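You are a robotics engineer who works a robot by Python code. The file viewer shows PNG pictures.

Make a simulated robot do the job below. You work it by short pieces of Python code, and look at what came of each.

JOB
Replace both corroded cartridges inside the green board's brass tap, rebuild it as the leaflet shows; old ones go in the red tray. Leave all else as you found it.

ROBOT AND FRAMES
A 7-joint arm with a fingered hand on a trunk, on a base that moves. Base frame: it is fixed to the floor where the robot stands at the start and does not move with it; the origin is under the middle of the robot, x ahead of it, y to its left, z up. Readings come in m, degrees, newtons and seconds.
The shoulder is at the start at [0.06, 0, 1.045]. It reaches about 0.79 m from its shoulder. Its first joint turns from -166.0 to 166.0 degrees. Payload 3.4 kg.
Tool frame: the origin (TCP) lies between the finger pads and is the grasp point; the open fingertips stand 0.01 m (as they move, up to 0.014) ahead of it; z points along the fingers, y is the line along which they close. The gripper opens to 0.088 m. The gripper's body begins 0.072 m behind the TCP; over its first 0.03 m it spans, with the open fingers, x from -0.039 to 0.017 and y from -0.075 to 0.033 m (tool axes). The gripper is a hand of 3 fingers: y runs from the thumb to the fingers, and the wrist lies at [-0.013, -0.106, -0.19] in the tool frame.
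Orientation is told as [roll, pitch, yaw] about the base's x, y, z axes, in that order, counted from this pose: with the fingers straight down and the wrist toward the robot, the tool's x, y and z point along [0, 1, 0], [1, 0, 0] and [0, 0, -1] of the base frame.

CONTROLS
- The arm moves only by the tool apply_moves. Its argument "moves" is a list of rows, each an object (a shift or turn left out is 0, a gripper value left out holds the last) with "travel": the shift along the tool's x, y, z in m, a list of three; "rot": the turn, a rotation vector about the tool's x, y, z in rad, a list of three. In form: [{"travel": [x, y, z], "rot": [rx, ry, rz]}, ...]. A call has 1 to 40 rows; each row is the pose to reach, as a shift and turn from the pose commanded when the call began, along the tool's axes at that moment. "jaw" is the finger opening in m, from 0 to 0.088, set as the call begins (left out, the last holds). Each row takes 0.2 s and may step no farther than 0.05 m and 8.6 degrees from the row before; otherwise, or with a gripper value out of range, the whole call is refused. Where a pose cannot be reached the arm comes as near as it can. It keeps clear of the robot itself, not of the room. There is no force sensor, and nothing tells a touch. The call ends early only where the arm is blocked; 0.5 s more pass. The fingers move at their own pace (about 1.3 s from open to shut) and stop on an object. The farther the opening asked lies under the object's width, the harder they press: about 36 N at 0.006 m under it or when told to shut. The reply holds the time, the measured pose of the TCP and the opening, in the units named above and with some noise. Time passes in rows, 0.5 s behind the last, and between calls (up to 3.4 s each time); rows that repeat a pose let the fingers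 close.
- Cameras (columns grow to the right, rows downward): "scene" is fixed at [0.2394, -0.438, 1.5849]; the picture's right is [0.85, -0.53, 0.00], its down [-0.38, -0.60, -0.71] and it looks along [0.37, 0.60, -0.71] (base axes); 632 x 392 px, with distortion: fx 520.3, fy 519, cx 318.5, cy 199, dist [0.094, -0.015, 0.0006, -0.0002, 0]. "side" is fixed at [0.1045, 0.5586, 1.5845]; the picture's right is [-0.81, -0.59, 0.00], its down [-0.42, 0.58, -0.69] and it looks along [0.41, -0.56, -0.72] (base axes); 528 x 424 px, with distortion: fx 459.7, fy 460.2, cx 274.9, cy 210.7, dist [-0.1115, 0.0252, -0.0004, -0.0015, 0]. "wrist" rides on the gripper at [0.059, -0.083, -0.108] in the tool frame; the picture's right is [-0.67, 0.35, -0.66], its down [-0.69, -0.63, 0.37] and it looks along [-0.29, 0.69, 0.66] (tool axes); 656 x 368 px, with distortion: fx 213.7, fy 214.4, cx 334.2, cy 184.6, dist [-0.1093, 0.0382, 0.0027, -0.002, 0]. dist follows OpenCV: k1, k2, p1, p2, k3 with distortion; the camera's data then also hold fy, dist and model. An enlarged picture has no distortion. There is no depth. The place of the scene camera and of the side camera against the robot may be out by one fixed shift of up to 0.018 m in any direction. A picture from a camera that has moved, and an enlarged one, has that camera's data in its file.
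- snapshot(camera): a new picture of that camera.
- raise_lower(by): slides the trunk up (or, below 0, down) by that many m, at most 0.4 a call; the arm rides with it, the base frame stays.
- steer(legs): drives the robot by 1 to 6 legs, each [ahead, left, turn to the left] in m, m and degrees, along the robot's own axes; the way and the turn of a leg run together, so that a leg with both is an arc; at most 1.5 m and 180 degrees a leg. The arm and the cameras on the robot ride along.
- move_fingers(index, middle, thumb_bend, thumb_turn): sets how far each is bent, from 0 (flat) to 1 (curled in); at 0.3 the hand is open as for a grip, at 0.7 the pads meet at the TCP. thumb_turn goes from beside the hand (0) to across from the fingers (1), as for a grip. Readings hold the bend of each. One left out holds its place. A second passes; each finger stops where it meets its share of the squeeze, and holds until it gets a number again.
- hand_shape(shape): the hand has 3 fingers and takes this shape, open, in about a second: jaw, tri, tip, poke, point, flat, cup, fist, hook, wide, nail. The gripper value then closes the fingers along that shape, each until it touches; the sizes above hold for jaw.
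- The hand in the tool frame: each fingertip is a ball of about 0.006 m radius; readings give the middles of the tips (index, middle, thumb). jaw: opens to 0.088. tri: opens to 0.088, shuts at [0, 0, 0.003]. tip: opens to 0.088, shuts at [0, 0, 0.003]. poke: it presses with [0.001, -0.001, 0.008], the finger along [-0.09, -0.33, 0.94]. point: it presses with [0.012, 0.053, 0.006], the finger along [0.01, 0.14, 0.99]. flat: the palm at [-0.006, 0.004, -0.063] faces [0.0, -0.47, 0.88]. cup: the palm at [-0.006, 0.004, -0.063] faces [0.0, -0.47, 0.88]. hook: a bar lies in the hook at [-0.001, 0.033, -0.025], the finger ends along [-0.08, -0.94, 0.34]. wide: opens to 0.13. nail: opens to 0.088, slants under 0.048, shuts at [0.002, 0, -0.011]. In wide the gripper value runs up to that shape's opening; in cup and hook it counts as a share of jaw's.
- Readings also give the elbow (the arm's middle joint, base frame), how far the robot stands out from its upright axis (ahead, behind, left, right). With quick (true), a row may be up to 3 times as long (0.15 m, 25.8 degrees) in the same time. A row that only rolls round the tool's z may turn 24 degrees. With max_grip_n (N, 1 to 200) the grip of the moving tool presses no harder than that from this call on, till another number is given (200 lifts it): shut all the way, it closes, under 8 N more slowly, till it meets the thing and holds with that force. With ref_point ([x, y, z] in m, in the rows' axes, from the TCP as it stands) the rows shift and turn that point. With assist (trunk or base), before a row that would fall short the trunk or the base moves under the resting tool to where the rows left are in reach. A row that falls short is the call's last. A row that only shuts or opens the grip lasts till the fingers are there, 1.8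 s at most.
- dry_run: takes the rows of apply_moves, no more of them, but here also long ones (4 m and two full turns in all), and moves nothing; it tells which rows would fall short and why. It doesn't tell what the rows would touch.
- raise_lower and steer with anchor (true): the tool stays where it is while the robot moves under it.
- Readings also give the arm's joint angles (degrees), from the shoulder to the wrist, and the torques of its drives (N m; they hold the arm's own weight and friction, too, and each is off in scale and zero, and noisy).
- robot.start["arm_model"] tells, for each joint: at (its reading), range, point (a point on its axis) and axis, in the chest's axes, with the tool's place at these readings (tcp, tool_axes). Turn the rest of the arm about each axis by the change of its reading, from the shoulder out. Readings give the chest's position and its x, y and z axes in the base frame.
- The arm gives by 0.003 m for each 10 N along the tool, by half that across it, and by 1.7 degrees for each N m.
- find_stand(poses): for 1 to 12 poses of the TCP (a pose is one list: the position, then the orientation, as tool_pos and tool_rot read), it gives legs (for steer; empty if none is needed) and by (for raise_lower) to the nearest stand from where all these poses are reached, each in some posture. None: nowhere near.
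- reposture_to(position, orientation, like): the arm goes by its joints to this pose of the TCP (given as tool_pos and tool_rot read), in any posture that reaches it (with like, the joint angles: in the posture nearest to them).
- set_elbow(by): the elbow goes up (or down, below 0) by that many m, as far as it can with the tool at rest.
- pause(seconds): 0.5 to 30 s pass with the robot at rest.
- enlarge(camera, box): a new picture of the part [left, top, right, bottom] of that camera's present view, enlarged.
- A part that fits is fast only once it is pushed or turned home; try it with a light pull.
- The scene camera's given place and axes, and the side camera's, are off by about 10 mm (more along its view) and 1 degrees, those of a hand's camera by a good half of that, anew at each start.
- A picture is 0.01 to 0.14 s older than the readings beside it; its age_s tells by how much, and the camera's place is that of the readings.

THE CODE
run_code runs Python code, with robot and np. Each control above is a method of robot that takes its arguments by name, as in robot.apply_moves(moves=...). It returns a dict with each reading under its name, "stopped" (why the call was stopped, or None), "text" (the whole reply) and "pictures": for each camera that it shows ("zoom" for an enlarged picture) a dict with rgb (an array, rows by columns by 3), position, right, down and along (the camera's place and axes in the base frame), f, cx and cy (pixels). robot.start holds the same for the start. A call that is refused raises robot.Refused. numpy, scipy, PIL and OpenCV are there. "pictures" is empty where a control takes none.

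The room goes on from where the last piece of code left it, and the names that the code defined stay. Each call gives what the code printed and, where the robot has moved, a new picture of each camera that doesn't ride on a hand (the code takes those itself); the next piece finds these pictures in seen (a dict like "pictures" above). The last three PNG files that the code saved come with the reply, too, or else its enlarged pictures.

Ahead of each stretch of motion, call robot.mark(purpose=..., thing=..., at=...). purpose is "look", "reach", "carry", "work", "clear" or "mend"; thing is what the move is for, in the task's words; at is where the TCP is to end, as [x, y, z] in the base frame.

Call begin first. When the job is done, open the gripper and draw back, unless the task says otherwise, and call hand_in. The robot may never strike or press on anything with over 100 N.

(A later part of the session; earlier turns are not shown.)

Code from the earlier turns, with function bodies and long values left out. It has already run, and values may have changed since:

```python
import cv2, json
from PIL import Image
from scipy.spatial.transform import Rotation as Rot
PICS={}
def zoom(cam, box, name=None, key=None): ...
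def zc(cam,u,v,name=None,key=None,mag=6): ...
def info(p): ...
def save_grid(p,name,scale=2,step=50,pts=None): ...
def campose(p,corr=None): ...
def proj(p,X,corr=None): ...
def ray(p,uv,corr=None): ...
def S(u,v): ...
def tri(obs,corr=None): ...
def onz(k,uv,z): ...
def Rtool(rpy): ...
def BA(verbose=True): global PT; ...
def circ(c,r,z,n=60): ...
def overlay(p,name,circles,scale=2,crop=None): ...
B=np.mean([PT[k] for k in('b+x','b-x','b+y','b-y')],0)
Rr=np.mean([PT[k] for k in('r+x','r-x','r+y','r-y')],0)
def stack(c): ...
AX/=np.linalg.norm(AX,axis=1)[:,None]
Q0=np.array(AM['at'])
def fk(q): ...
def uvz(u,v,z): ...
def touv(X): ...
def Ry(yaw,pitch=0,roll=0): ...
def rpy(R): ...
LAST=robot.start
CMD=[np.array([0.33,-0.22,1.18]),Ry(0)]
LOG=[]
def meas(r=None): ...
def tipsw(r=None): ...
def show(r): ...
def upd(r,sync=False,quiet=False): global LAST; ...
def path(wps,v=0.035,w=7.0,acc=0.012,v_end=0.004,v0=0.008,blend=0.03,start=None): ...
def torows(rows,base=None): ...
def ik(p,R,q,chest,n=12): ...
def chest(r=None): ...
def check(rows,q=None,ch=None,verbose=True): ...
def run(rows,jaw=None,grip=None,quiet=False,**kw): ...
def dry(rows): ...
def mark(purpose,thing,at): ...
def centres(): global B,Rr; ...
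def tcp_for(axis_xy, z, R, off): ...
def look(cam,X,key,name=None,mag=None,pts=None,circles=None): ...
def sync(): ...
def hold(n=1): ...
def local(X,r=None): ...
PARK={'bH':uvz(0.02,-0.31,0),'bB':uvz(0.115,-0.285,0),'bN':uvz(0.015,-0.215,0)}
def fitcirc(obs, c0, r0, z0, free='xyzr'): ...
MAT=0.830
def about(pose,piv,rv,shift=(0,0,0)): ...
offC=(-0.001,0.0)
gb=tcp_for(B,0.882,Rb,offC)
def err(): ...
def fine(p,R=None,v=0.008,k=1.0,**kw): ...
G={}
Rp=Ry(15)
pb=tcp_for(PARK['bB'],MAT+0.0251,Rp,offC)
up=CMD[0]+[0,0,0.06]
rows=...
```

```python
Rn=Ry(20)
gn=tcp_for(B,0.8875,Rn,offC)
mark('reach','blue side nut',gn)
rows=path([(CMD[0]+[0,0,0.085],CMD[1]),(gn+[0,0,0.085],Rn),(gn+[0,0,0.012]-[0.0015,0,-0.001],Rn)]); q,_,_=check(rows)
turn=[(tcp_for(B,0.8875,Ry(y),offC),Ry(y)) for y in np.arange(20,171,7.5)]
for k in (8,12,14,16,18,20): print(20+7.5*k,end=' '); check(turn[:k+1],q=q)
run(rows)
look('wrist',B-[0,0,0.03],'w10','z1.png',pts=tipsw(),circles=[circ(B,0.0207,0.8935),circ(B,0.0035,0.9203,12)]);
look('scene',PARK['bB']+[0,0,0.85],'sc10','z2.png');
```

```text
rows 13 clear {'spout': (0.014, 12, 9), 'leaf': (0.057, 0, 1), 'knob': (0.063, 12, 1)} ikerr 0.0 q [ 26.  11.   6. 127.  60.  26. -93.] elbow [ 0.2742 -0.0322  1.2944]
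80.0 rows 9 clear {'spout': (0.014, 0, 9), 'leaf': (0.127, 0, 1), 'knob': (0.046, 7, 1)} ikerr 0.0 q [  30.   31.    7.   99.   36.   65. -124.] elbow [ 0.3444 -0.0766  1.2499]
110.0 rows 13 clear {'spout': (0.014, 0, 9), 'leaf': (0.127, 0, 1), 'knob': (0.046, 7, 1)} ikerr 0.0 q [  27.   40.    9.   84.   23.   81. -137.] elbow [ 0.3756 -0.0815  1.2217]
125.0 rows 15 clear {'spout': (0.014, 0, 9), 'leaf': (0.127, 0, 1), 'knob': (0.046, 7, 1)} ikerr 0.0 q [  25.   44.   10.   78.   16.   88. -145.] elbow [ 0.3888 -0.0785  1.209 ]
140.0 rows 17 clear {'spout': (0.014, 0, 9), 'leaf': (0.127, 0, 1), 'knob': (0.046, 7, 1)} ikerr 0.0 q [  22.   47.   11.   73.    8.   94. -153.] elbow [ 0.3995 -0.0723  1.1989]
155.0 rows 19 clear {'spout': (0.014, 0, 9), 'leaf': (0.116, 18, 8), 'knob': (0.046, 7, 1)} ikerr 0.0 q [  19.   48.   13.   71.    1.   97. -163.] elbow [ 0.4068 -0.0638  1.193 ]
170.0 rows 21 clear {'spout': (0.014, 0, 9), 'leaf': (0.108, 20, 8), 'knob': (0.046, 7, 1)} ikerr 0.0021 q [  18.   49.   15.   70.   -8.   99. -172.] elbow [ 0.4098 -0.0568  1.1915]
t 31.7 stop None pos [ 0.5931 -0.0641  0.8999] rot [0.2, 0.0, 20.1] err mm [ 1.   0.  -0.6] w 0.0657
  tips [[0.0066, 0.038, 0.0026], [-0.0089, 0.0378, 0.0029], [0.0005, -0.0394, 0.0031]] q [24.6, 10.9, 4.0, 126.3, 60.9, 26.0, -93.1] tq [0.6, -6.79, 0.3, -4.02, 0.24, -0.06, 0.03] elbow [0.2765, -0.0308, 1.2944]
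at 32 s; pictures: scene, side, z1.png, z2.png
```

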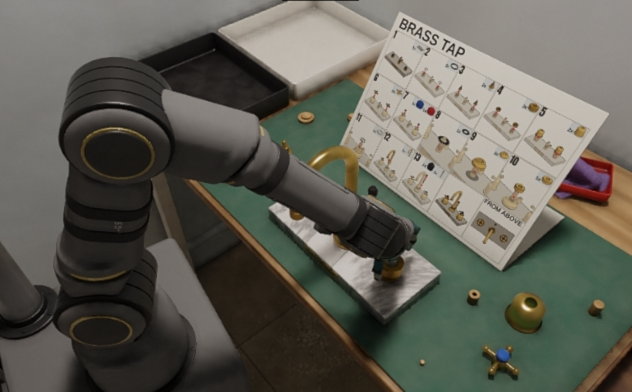

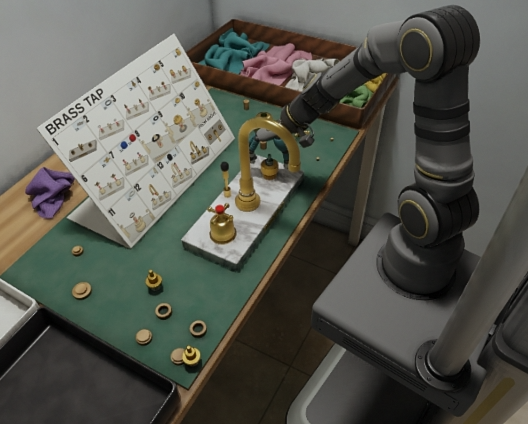

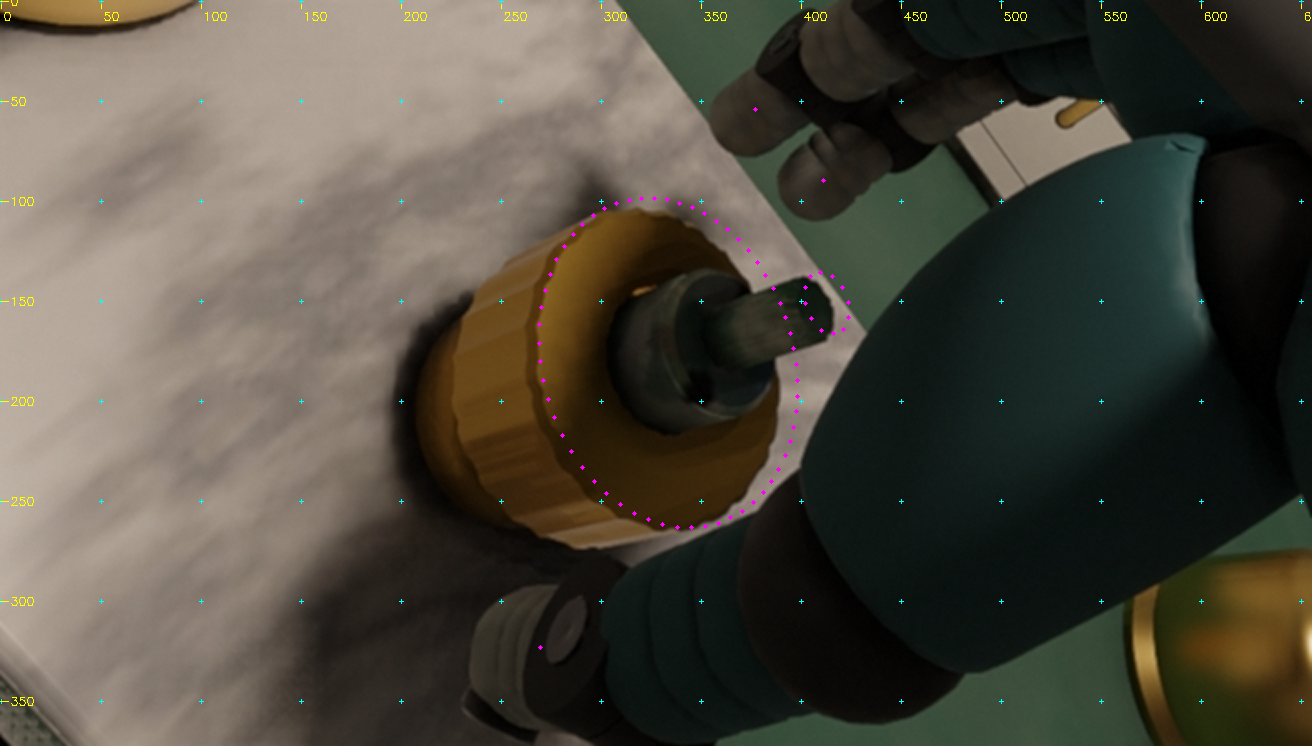

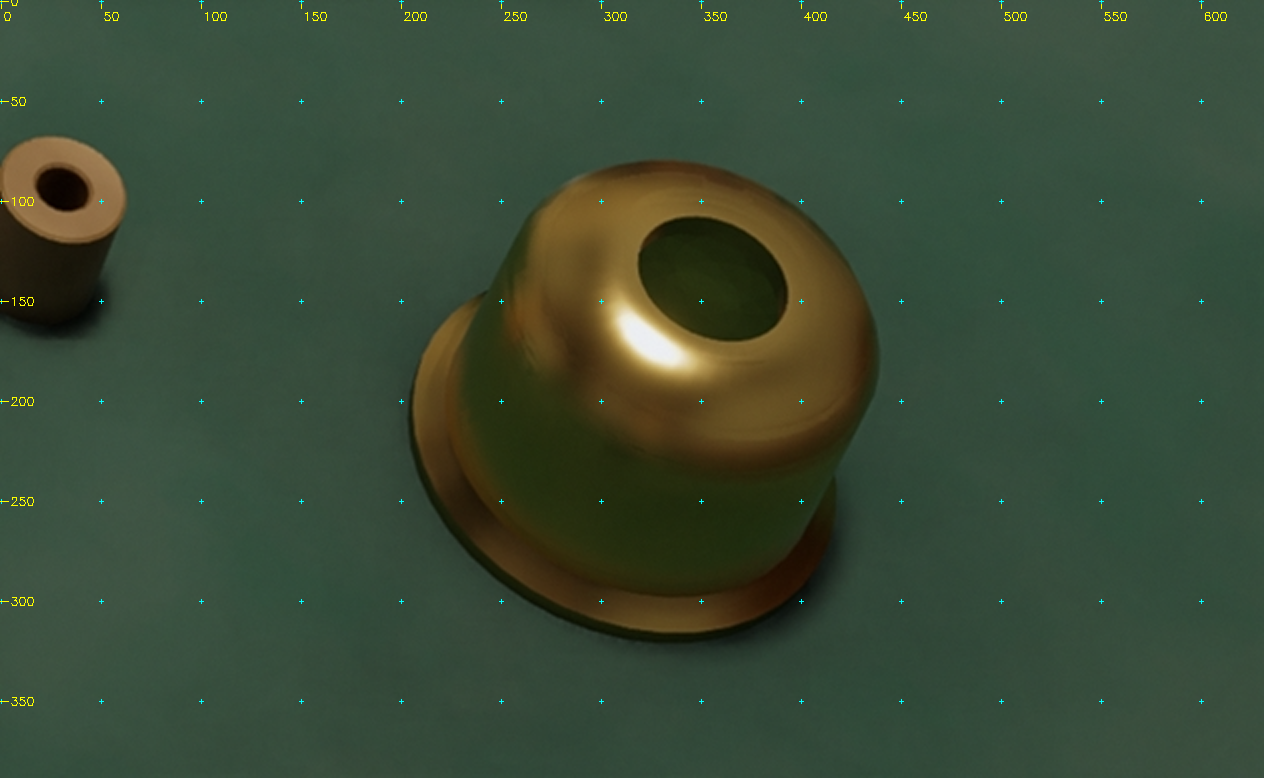

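```python
fine(gn,k=0.6)
run(hold(),jaw=0.0,grip=30)
G['bN']=dict(pos=meas()[0],rot=LAST['tool_rot'],tips=LAST['fingertips'],axis=local([B[0],B[1],0.8755])); print(G['bN'])
look('wrist',B-[0,0,0.03],'w11'); look('side',B-[0,0,0.03],'si11')
def turn_rows(axis_xy,deg,dz=0.0,step=7.5,start=None):
    s=start or CMD; n=int(np.ceil(abs(deg)/step))+1
    t=np.r_[0,np.cumsum(np.r_[0.5,np.ones(n-2),0.5])]; t=t[1:]/t[-1]
    piv=np.array([axis_xy[0],axis_xy[1],0.0])
    return [about(s,piv,[0,0,deg*x],(0,0,dz*x)) for x in t]
mark('work','blue side nut: unscrew',CMD[0]+[0,0,0.002])
AXC=B-np.array([0.001,0,0])
run(turn_rows(AXC,60,0.0015))
look('wrist',B-[0,0,0.03],'w12','z1.png',pts=tipsw(),circles=[circ(B,0.0207,0.8935),circ(B,0.0035,0.9203,12)]);
look('side',B-[0,0,0.03],'si12','z2.png',circles=[circ(B,0.0207,0.8935)]); save_grid(PICS['si11'],'z3.png')
```

```text
t 32.5 stop None pos [ 0.5935 -0.0644  0.887 ] rot [0.2, 0.0, 20.1] err mm [ 0.5 -0.3 -0.9] w 0.0657
  tips [[0.0066, 0.038, 0.0026], [-0.0089, 0.0378, 0.0029], [0.0005, -0.0394, 0.0031]] q [25.5, 13.1, 4.9, 126.4, 64.8, 24.7, -97.7] tq [0.64, -7.05, 0.41, -4.1, 0.23, -0.03, 0.02] elbow [0.2844, -0.0384, 1.2886]
t 34.7 stop None pos [ 0.5939 -0.0644  0.8868] rot [0.2, -0.1, 20.0] err mm [ 0.9 -0.3 -1.1] w 0.0261
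  tips [[0.0052, 0.0219, 0.0043], [-0.0099, 0.0213, 0.0025], [0.0001, -0.0231, 0.0022]] q [25.6, 13.2, 5.0, 126.4, 65.1, 24.6, -97.9] tq [0.14, -7.33, 0.27, -2.81, 0.07, 0.21, -0.01] elbow [0.2844, -0.0384, 1.2886]
{'pos': array([ 0.5939, -0.0644,  0.8868]), 'rot': [0.2, -0.1, 20.0], 'tips': [[0.0052, 0.0219, 0.0043], [-0.0099, 0.0213, 0.0025], [0.0001, -0.0231, 0.0022]], 'axis': array([-0.0007, -0.0002,  0.0113])}
t 37.1 stop None pos [ 0.5858 -0.0609  0.8876] rot [0.3, -0.4, 80.5] err mm [-6.4  3.7 -1.8] w 0.0243
  tips [[0.0047, 0.0152, 0.0019], [-0.0099, 0.0213, 0.0025], [0.0114, -0.0134, 0.0007]] q [28.8, 30.9, 6.0, 99.7, 36.7, 65.3, -124.1] tq [1.73, -14.29, -0.99, -12.13, 1.42, -2.88, -0.37] elbow [0.3447, -0.0734, 1.2519]
at 37 s; pictures: scene, side, z1.png, z2.png, z3.png
```

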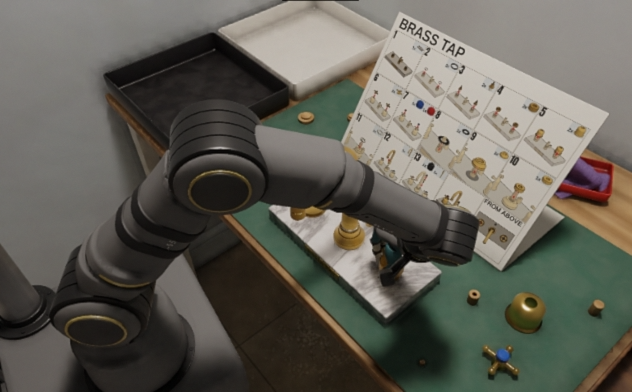

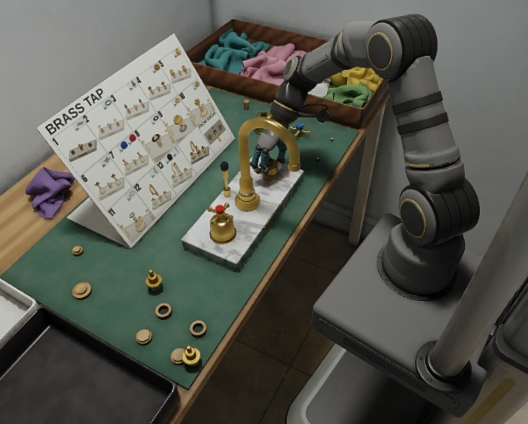

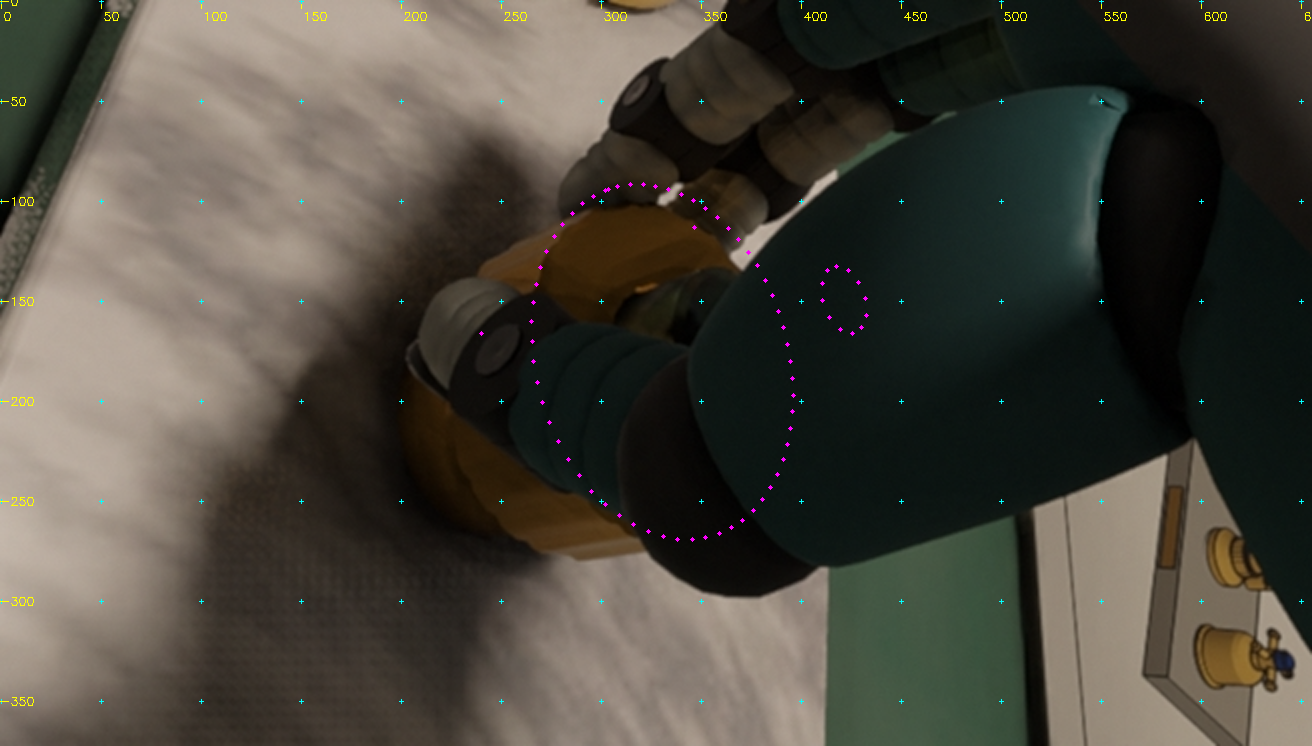

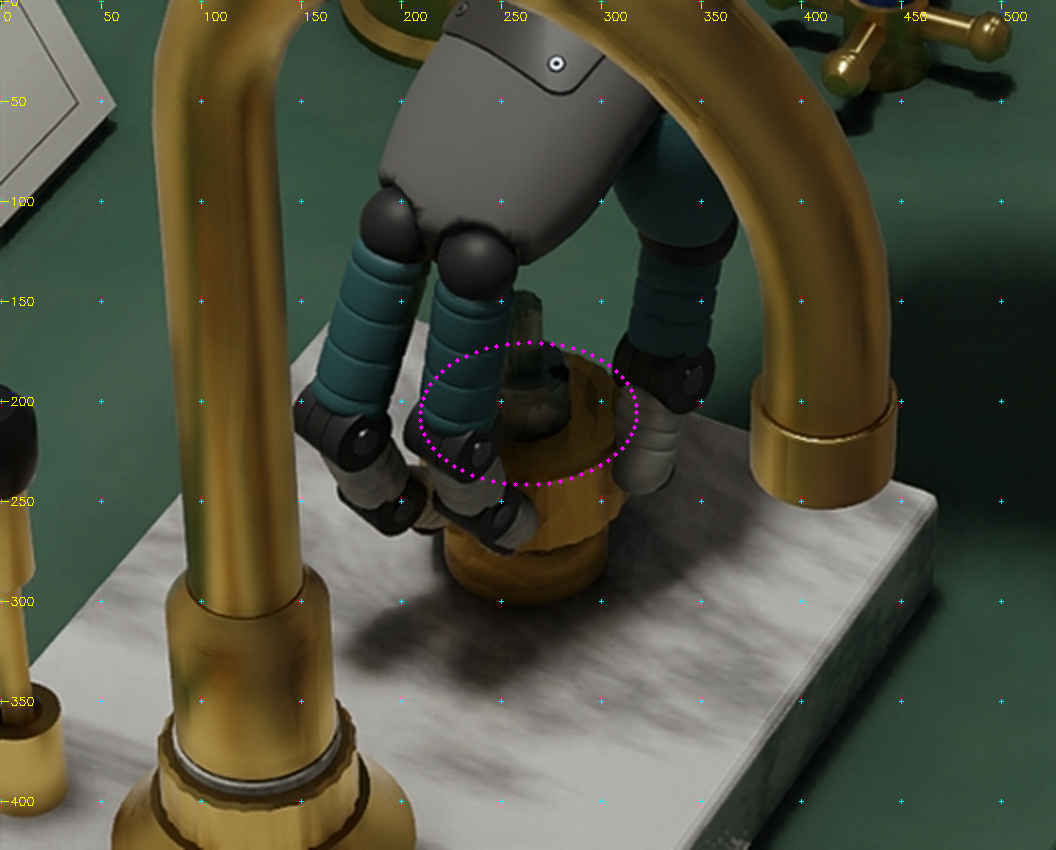

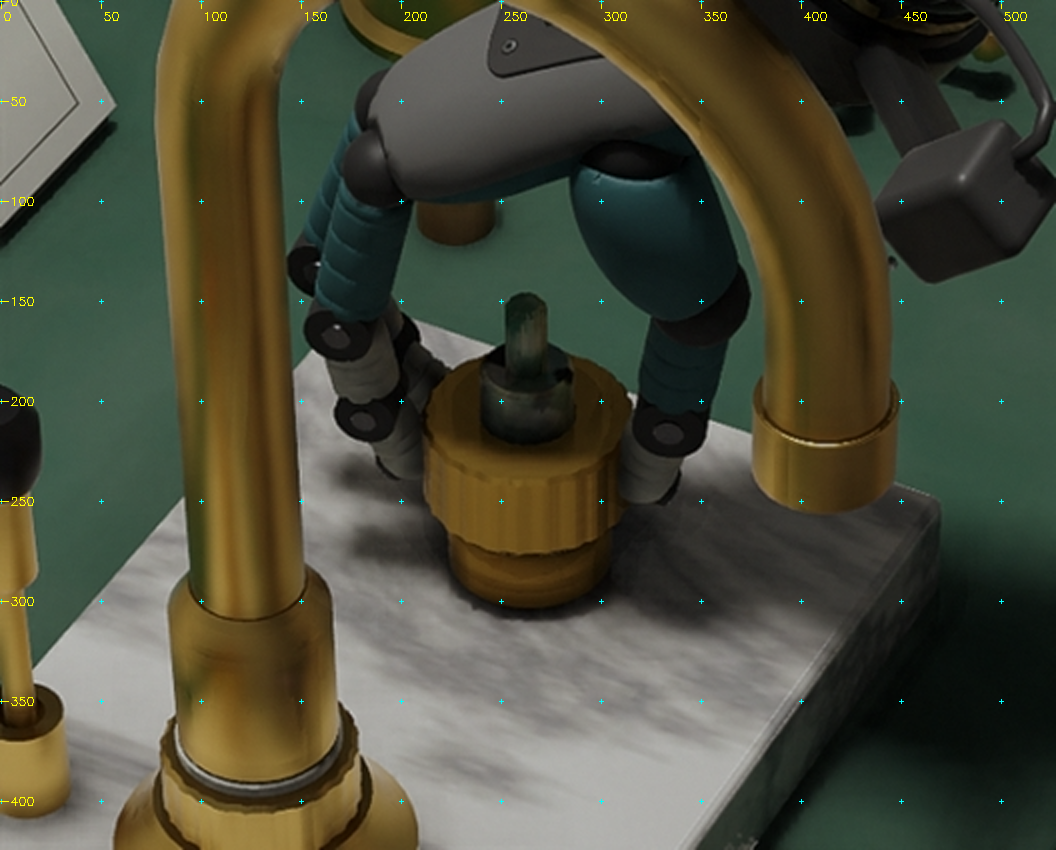

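```python
def jac(q):
    t,Rt,pts=fk(q); Rc=np.eye(3); J=np.zeros((6,7)); axes=[]; Rs=[]
    for i in range(7):
        a=Rc@AX[i]; J[:3,i]=np.cross(a,t-pts[i]); J[3:,i]=a; axes.append(a)
        Rc=Rc@Rot.from_rotvec(AX[i]*np.radians(q[i]-Q0[i])).as_matrix(); Rs.append(Rc)
    return J,np.array(axes),pts,Rs
def greg(q):
    # gravity torque regressor: first moments of links 2..7 (each about its own joint)
    J,ax,pts,Rs=jac(q); Y=np.zeros((7,18))
    for k in range(1,7):
        for c in range(3):
            m=Rs[k][:,c]
            for i in range(k+1): Y[i,(k-1)*3+c]=ax[i]@np.cross(m,[0,0,9.81])
    return np.hstack([Y,np.eye(7)])
FREE=[robot.start]+[l for l in LOG if l['time_s'] in (1.4,4.4,5.7,12.5,15.7,18.9,19.9,28.6,31.7,32.5)]
def fitg():
    global GP
    Y=np.vstack([greg(l['joint angles']) for l in FREE]); t=np.concatenate([l['joint torques'] for l in FREE])
    w=np.tile(1/np.array([.25,.4,.2,.2,.07,.07,.03]),len(FREE))
    GP=np.linalg.solve((Y*w[:,None]).T@(Y*w[:,None])+np.diag(np.r_[np.ones(18)*1,np.ones(7)*20]),(Y*w[:,None]).T@(t*w))
    return (Y@GP-t).reshape(-1,7).std(0)
print(fitg())
def wrench(l=None):
    l=l or LAST; q=l['joint angles']; d=np.array(l['joint torques'])-greg(q)@GP; J=jac(q)[0]
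    w=1/np.array([.25,.4,.2,.2,.07,.07,.03]); A=J.T*w[:,None]
    return np.round(np.linalg.solve(A.T@A+np.diag([1e-4]*3+[4]*3),A.T@(d*w)),2)   # what the hand exerts on the world
for l in LOG: print(l['time_s'],wrench(l))
a=PICS['si11']['rgb'][140:310,190:340]; b=PICS['si12']['rgb'][140:310,190:340]
im=cv2.resize(np.hstack([a,b]),None,fx=4,fy=4,interpolation=cv2.INTER_CUBIC); Image.fromarray(np.clip(im*1.6,0,255).astype(np.uint8)).save('z1.png')
look('scene',B-[0,0,0.03],'sc12','z2.png',pts=[PT['slab+x-y'],PT['slab-x-y']]);
p=zc('scene',505,112,mag=6); save_grid(p,'z3.png')
```

```text
[0.2486 0.3697 0.1308 0.2283 0.0472 0.0339 0.0195]
1.4 [-0.24  0.68 -0.84 -0.12 -0.19 -0.04]
4.4 [-0.61  0.05  0.73 -0.07 -0.03 -0.05]
5.7 [-0.31 -0.65 -0.28  0.16 -0.12  0.01]
7.7 [ 4.14 -0.02  6.1   0.31  0.25  0.25]
8.9 [ 1.72  0.46  3.81 -0.11  0.2   0.05]
12.5 [ 0.63 -0.58  0.86  0.11  0.1   0.11]
13.6 [-1.15  1.14  1.8  -0.35 -0.1  -0.13]
15.7 [-0.47  0.7  -1.28 -0.1  -0.08 -0.05]
18.9 [-1.33  1.09  1.36 -0.3  -0.11 -0.21]
19.9 [ 0.78 -0.39 -0.95  0.1   0.01  0.06]
21.4 [ 0.85 -0.15  0.55  0.05  0.07  0.08]
22.4 [-0.2  -0.4   5.42 -0.09  0.69  0.1 ]
26.5 [-0.37  0.2   1.82 -0.05 -0.1  -0.03]
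27.4 [ 0.91 -0.75 -0.96  0.13  0.04  0.11]
28.6 [-0.14  0.07  0.87 -0.03  0.1   0.01]
31.7 [ 0.6  -0.32 -0.89  0.08  0.06  0.04]
32.5 [ 1.08 -0.47 -0.68  0.1   0.15  0.08]
34.7 [-3.62  1.03  0.48 -0.16 -0.22 -0.09]
37.1 [18.55 -8.49  5.36  0.03  0.76  0.32]
at 37 s; pictures: z1.png, z2.png, z3.png
```

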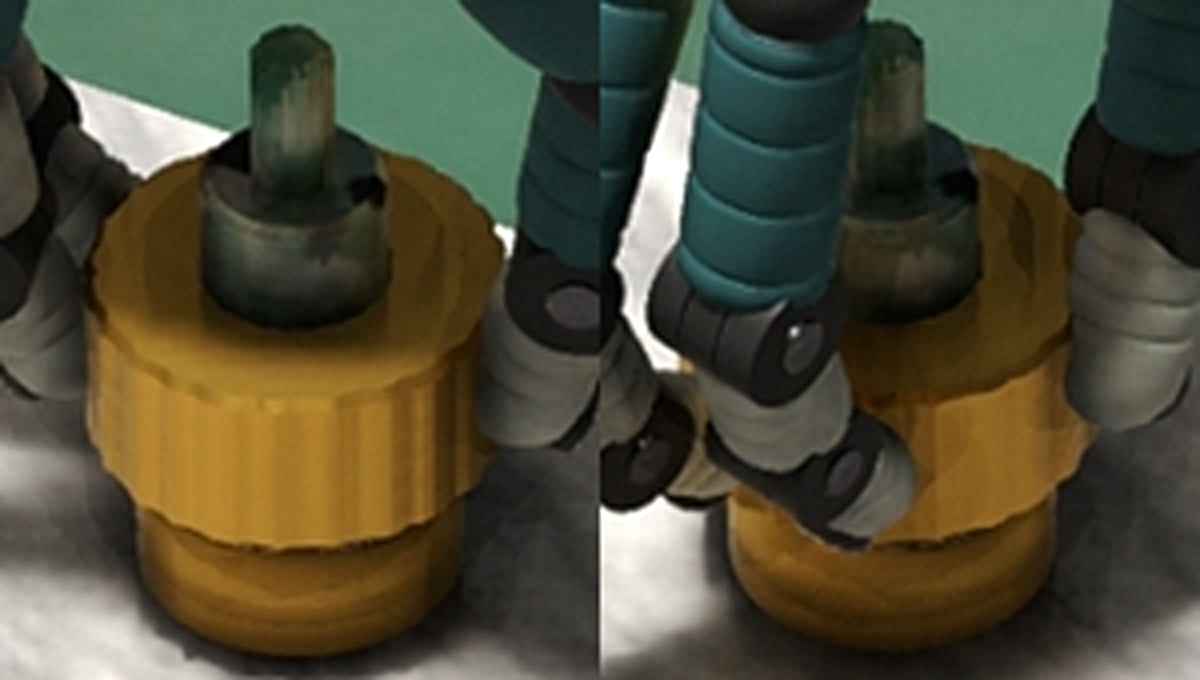

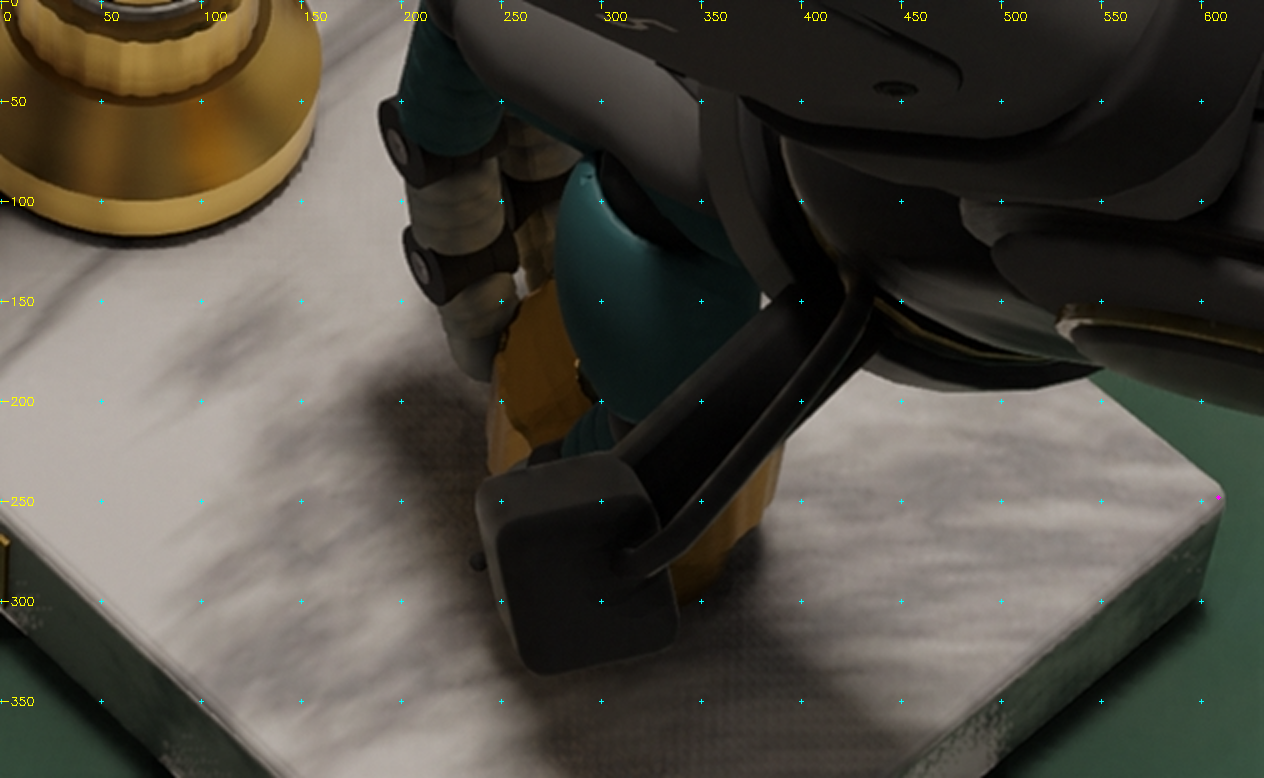

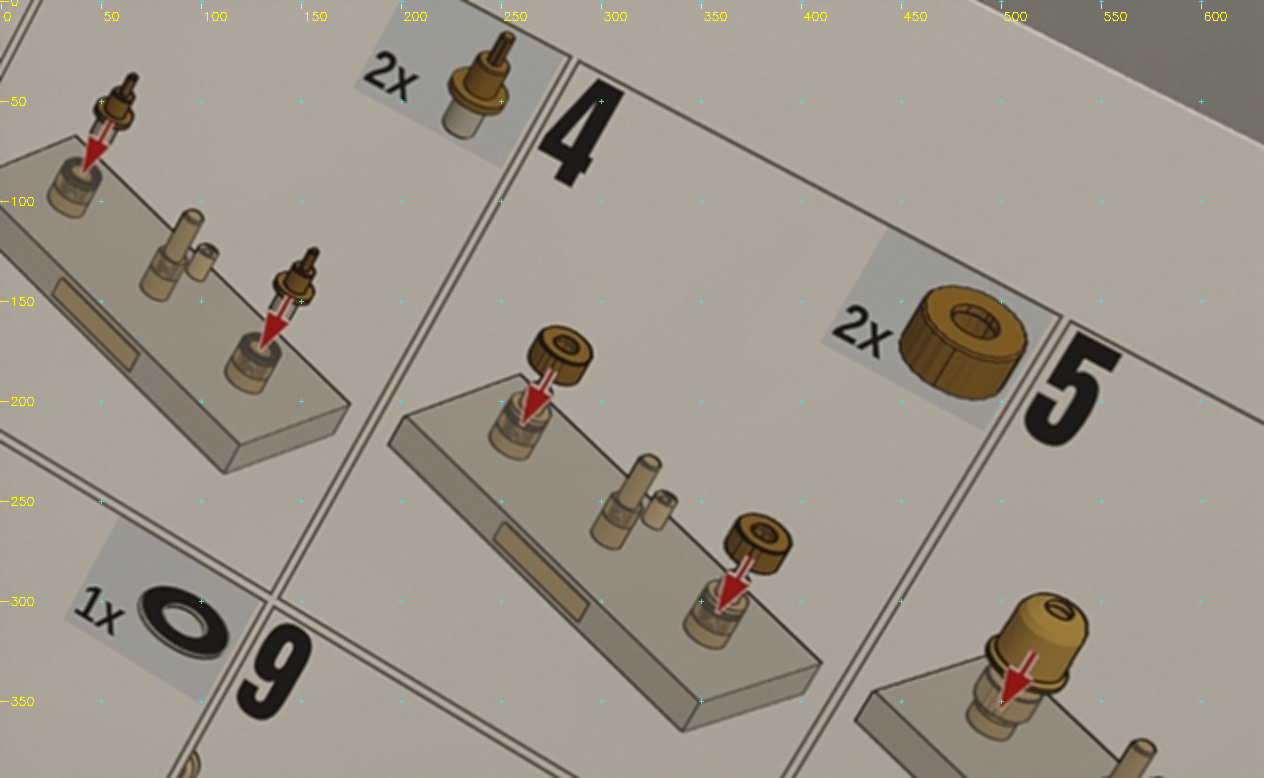

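```python
mark('mend','blue side nut: grip it squarely again',tcp_for(B,0.8875,CMD[1],offC))
run(hold(),jaw=0.052); print(wrench())
look('side',B-[0,0,0.03],'si13','z1.png',circles=[circ(B,0.0207,0.8935)],pts=[PT['slab+x-y'],PT['slab-x-y']]);
look('wrist',B-[0,0,0.03],'w13','z2.png',pts=tipsw(),circles=[circ(B,0.0207,0.8935),circ(B,0.0035,0.9203,12)]);
look('side',Rr-[0,0,0.03],'si13r','z3.png',pts=[PT[k] for k in ('r+x','r-x','r+y','r-y','rcap')]);
```

```text
t 38.9 stop None pos [ 0.5923 -0.0645  0.8882] rot [-0.1, 0.0, 80.2] err mm [ 0.1  0.1 -1.2] w 0.0528
  tips [[0.0053, 0.032, 0.0043], [-0.0088, 0.0319, 0.0042], [-0.0003, -0.0331, 0.003]] q [28.8, 31.0, 5.9, 98.8, 36.7, 65.2, -123.8] tq [0.09, -10.69, 0.53, -4.14, 0.28, 0.23, 0.04] elbow [0.3447, -0.0734, 1.2519]
[-0.68  0.42  1.29 -0.15 -0.07 -0.05]
at 39 s; pictures: scene, side, z1.png, z2.png, z3.png
```

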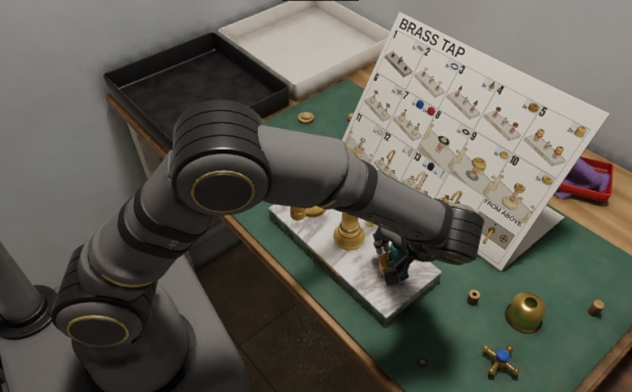

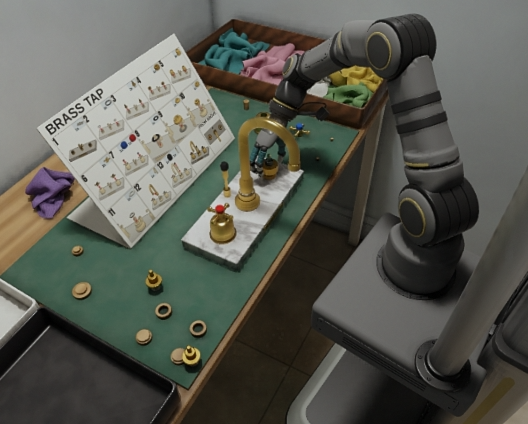

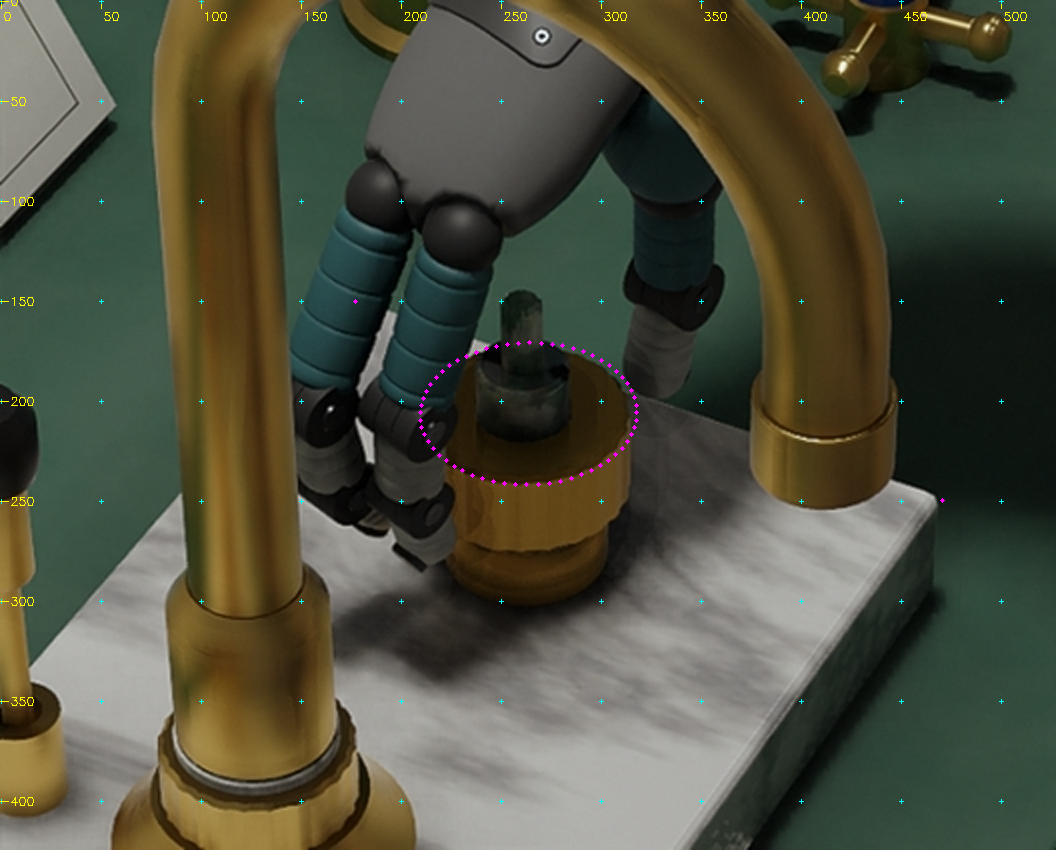

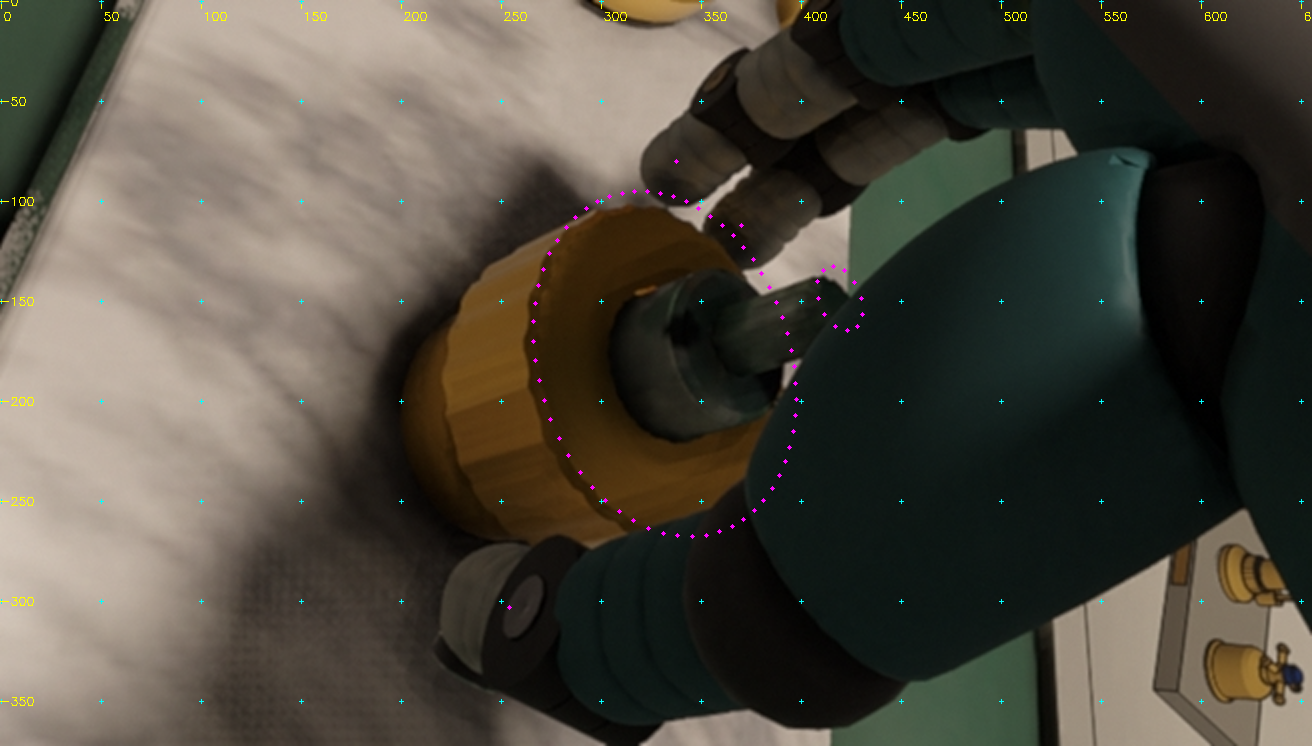

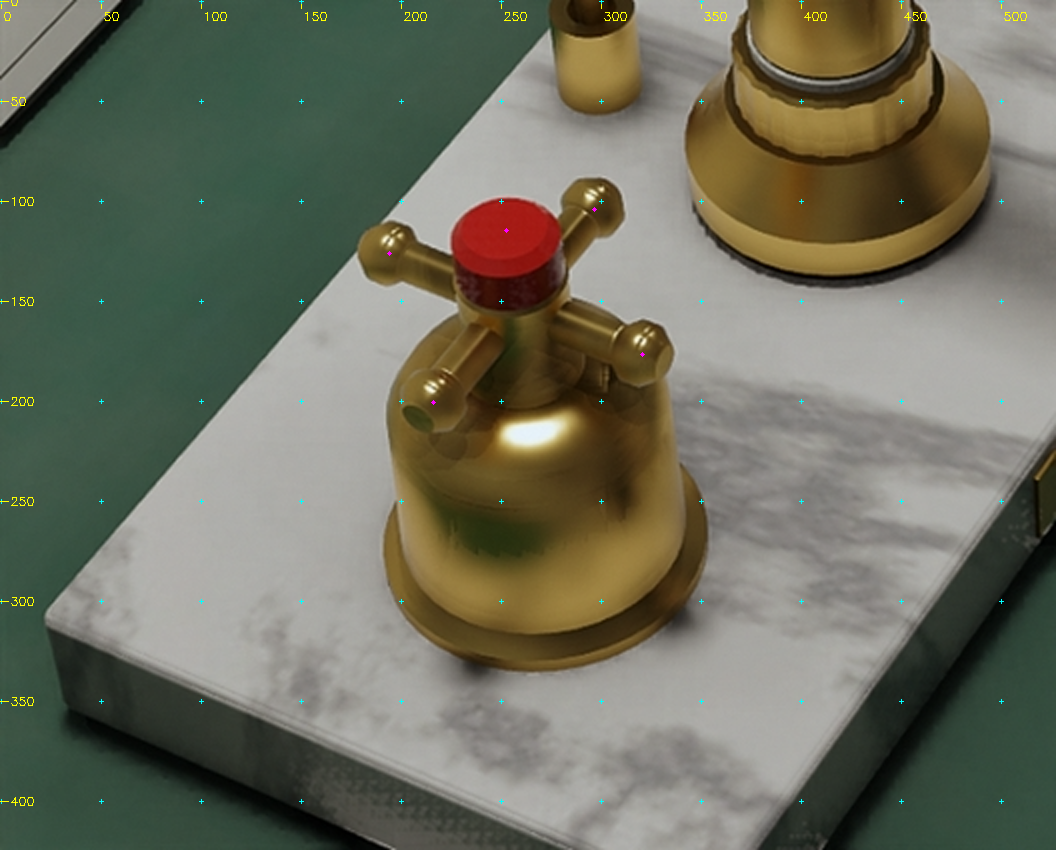

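```python
print(onz('si13',S(521,300),0.9203)-onz('si11',S(526,302),0.9203))
B0=B.copy(); B=B+np.array([0.0011,-0.0001,0])
gn=tcp_for(B,0.8875,CMD[1],(-0.001,0))
run(path([(gn-err()*0.7,CMD[1])],v=0.002,v0=0.002,v_end=0.002),jaw=0.0,grip=20)
run(hold(2)) if LAST['grip_width']>0.038 else None
print(wrench(),local([B[0],B[1],0.8755]))
mark('work','blue side nut: pull it off',CMD[0]+[0,0,0.005])
run(path([(CMD[0]+[0,0,0.005],CMD[1])],v=0.002,v0=0.002,v_end=0.002)); print(wrench())
look('side',B0-[0,0,0.03],'si14','z1.png',circles=[circ(B,0.0207,0.8935)],pts=[PT['slab+x-y'],PT['slab-x-y']]);
look('wrist',B-[0,0,0.03],'w14','z2.png',pts=tipsw(),circles=[circ(B,0.0207,0.8935),circ(B,0.0035,0.9203,12)]);
```

```text
[0.0011 0.0001 0.    ]
t 39.8 stop None pos [ 0.5962 -0.0642  0.8884] rot [-0.1, 0.0, 80.2] err mm [2.2 0.8 0.1] w 0.0341
  tips [[0.005, 0.0228, 0.0035], [-0.0092, 0.022, 0.0043], [-0.0004, -0.0276, 0.0028]] q [28.6, 31.4, 5.9, 98.3, 36.6, 65.2, -123.5] tq [0.55, -10.61, 0.08, -3.81, 0.05, 0.06, 0.03] elbow [0.3444, -0.076, 1.2514]
[-1.88 -0.12  0.41 -0.25 -0.25 -0.16] [ 0.001  -0.0011  0.0129]
t 40.8 stop None pos [ 0.5947 -0.0647  0.8903] rot [0.2, 0.1, 80.2] err mm [ 0.7  0.3 -3. ] w 0.0307
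  tips [[0.0047, 0.0215, 0.0035], [-0.0098, 0.0197, 0.0034], [0.0002, -0.0233, 0.0027]] q [28.6, 31.3, 5.9, 98.2, 36.5, 65.5, -123.3] tq [0.4, -14.32, 0.91, -7.35, 1.02, 0.67, 0.18] elbow [0.3453, -0.0764, 1.2496]
[ 2.69 -1.46 11.45 -0.02  0.51  0.17]
at 41 s; pictures: scene, side, z1.png, z2.png
```

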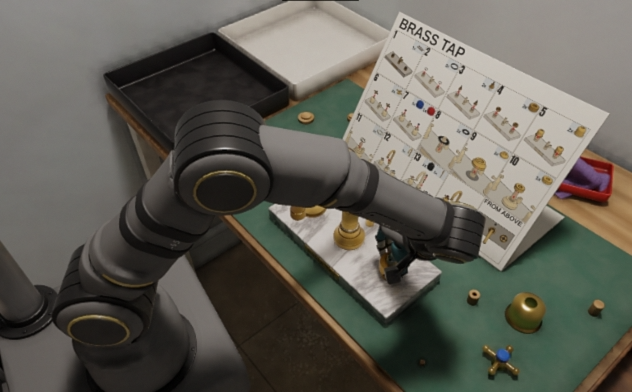

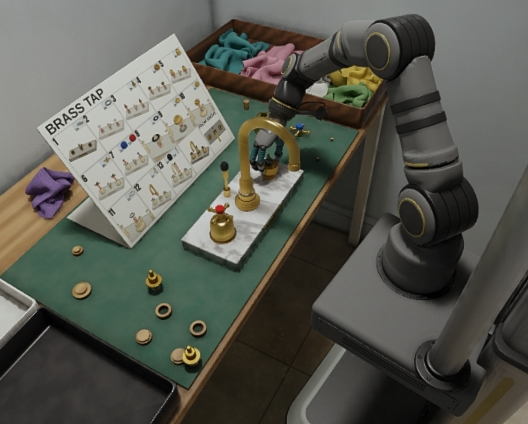

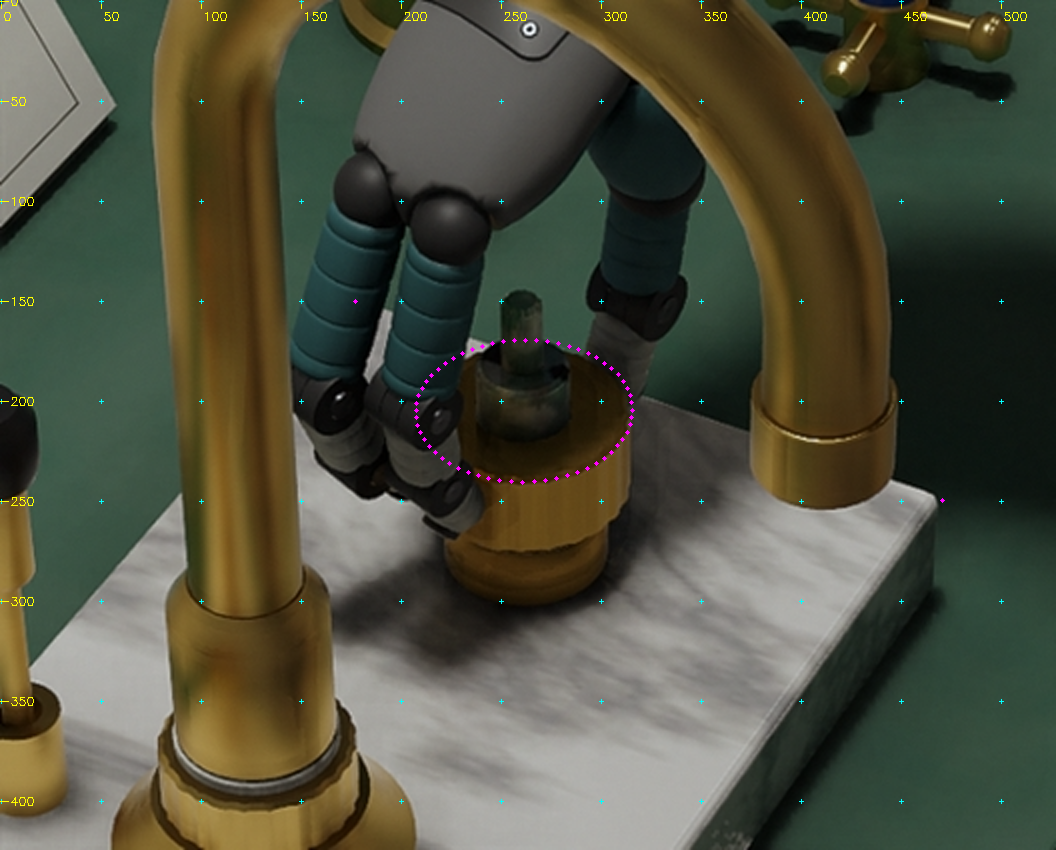

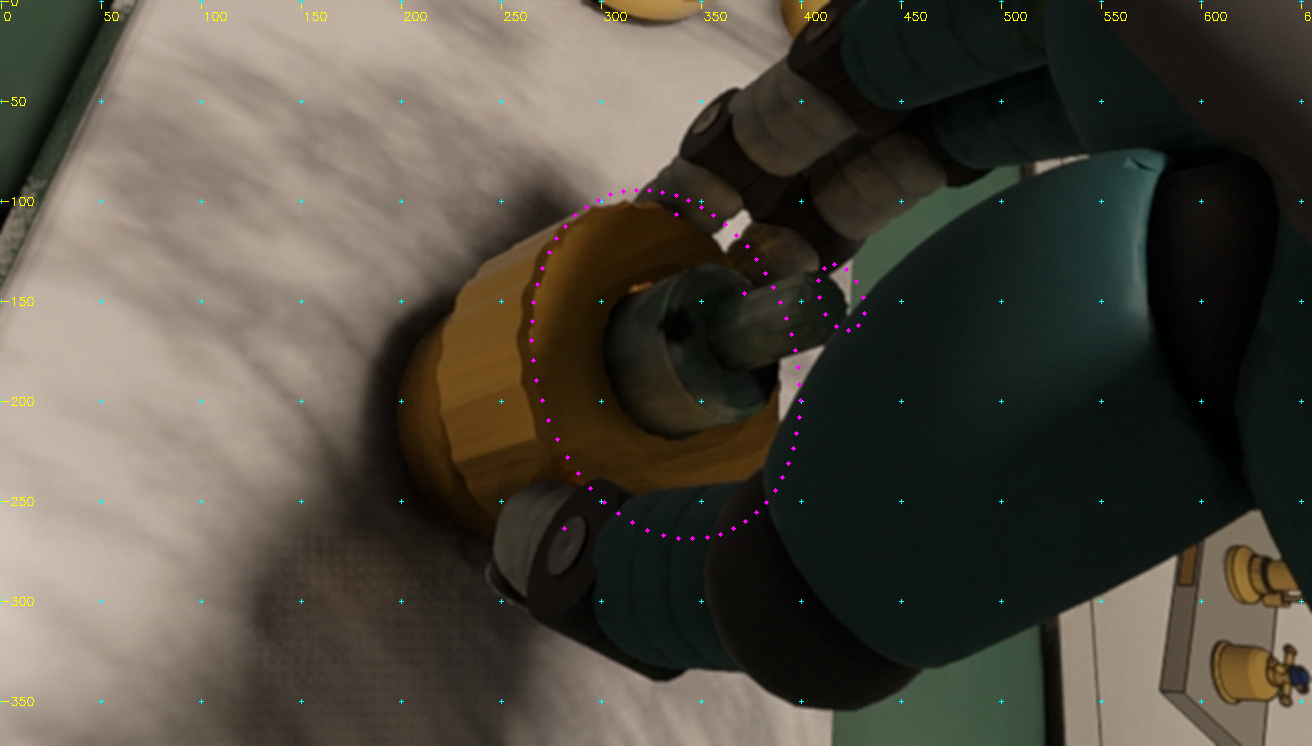

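```python
run(path([(CMD[0]+[0,0,0.003],CMD[1])],v=0.0015,v0=0.0015,v_end=0.0015)); print(wrench())
look('side',B0-[0,0,0.03],'si15','z1.png',circles=[circ(B,0.0207,0.8935)],pts=[PT['slab+x-y'],PT['slab-x-y']]);
```

```text
t 42.0 stop None pos [ 0.5966 -0.065   0.8926] rot [-0.1, 0.0, 80.1] err mm [ 2.6  0.  -3.7] w 0.0289
  tips [[0.0047, 0.0215, 0.0035], [-0.0098, 0.0197, 0.0034], [0.0002, -0.0233, 0.0027]] q [28.6, 30.9, 5.9, 98.0, 36.5, 65.8, -123.1] tq [0.55, -13.6, 1.1, -5.24, 0.85, 1.03, 0.11] elbow [0.3451, -0.0765, 1.2517]
[-3.34  0.66  9.11 -0.05 -0.36 -0.17]
at 42 s; pictures: scene, side, z1.png
```

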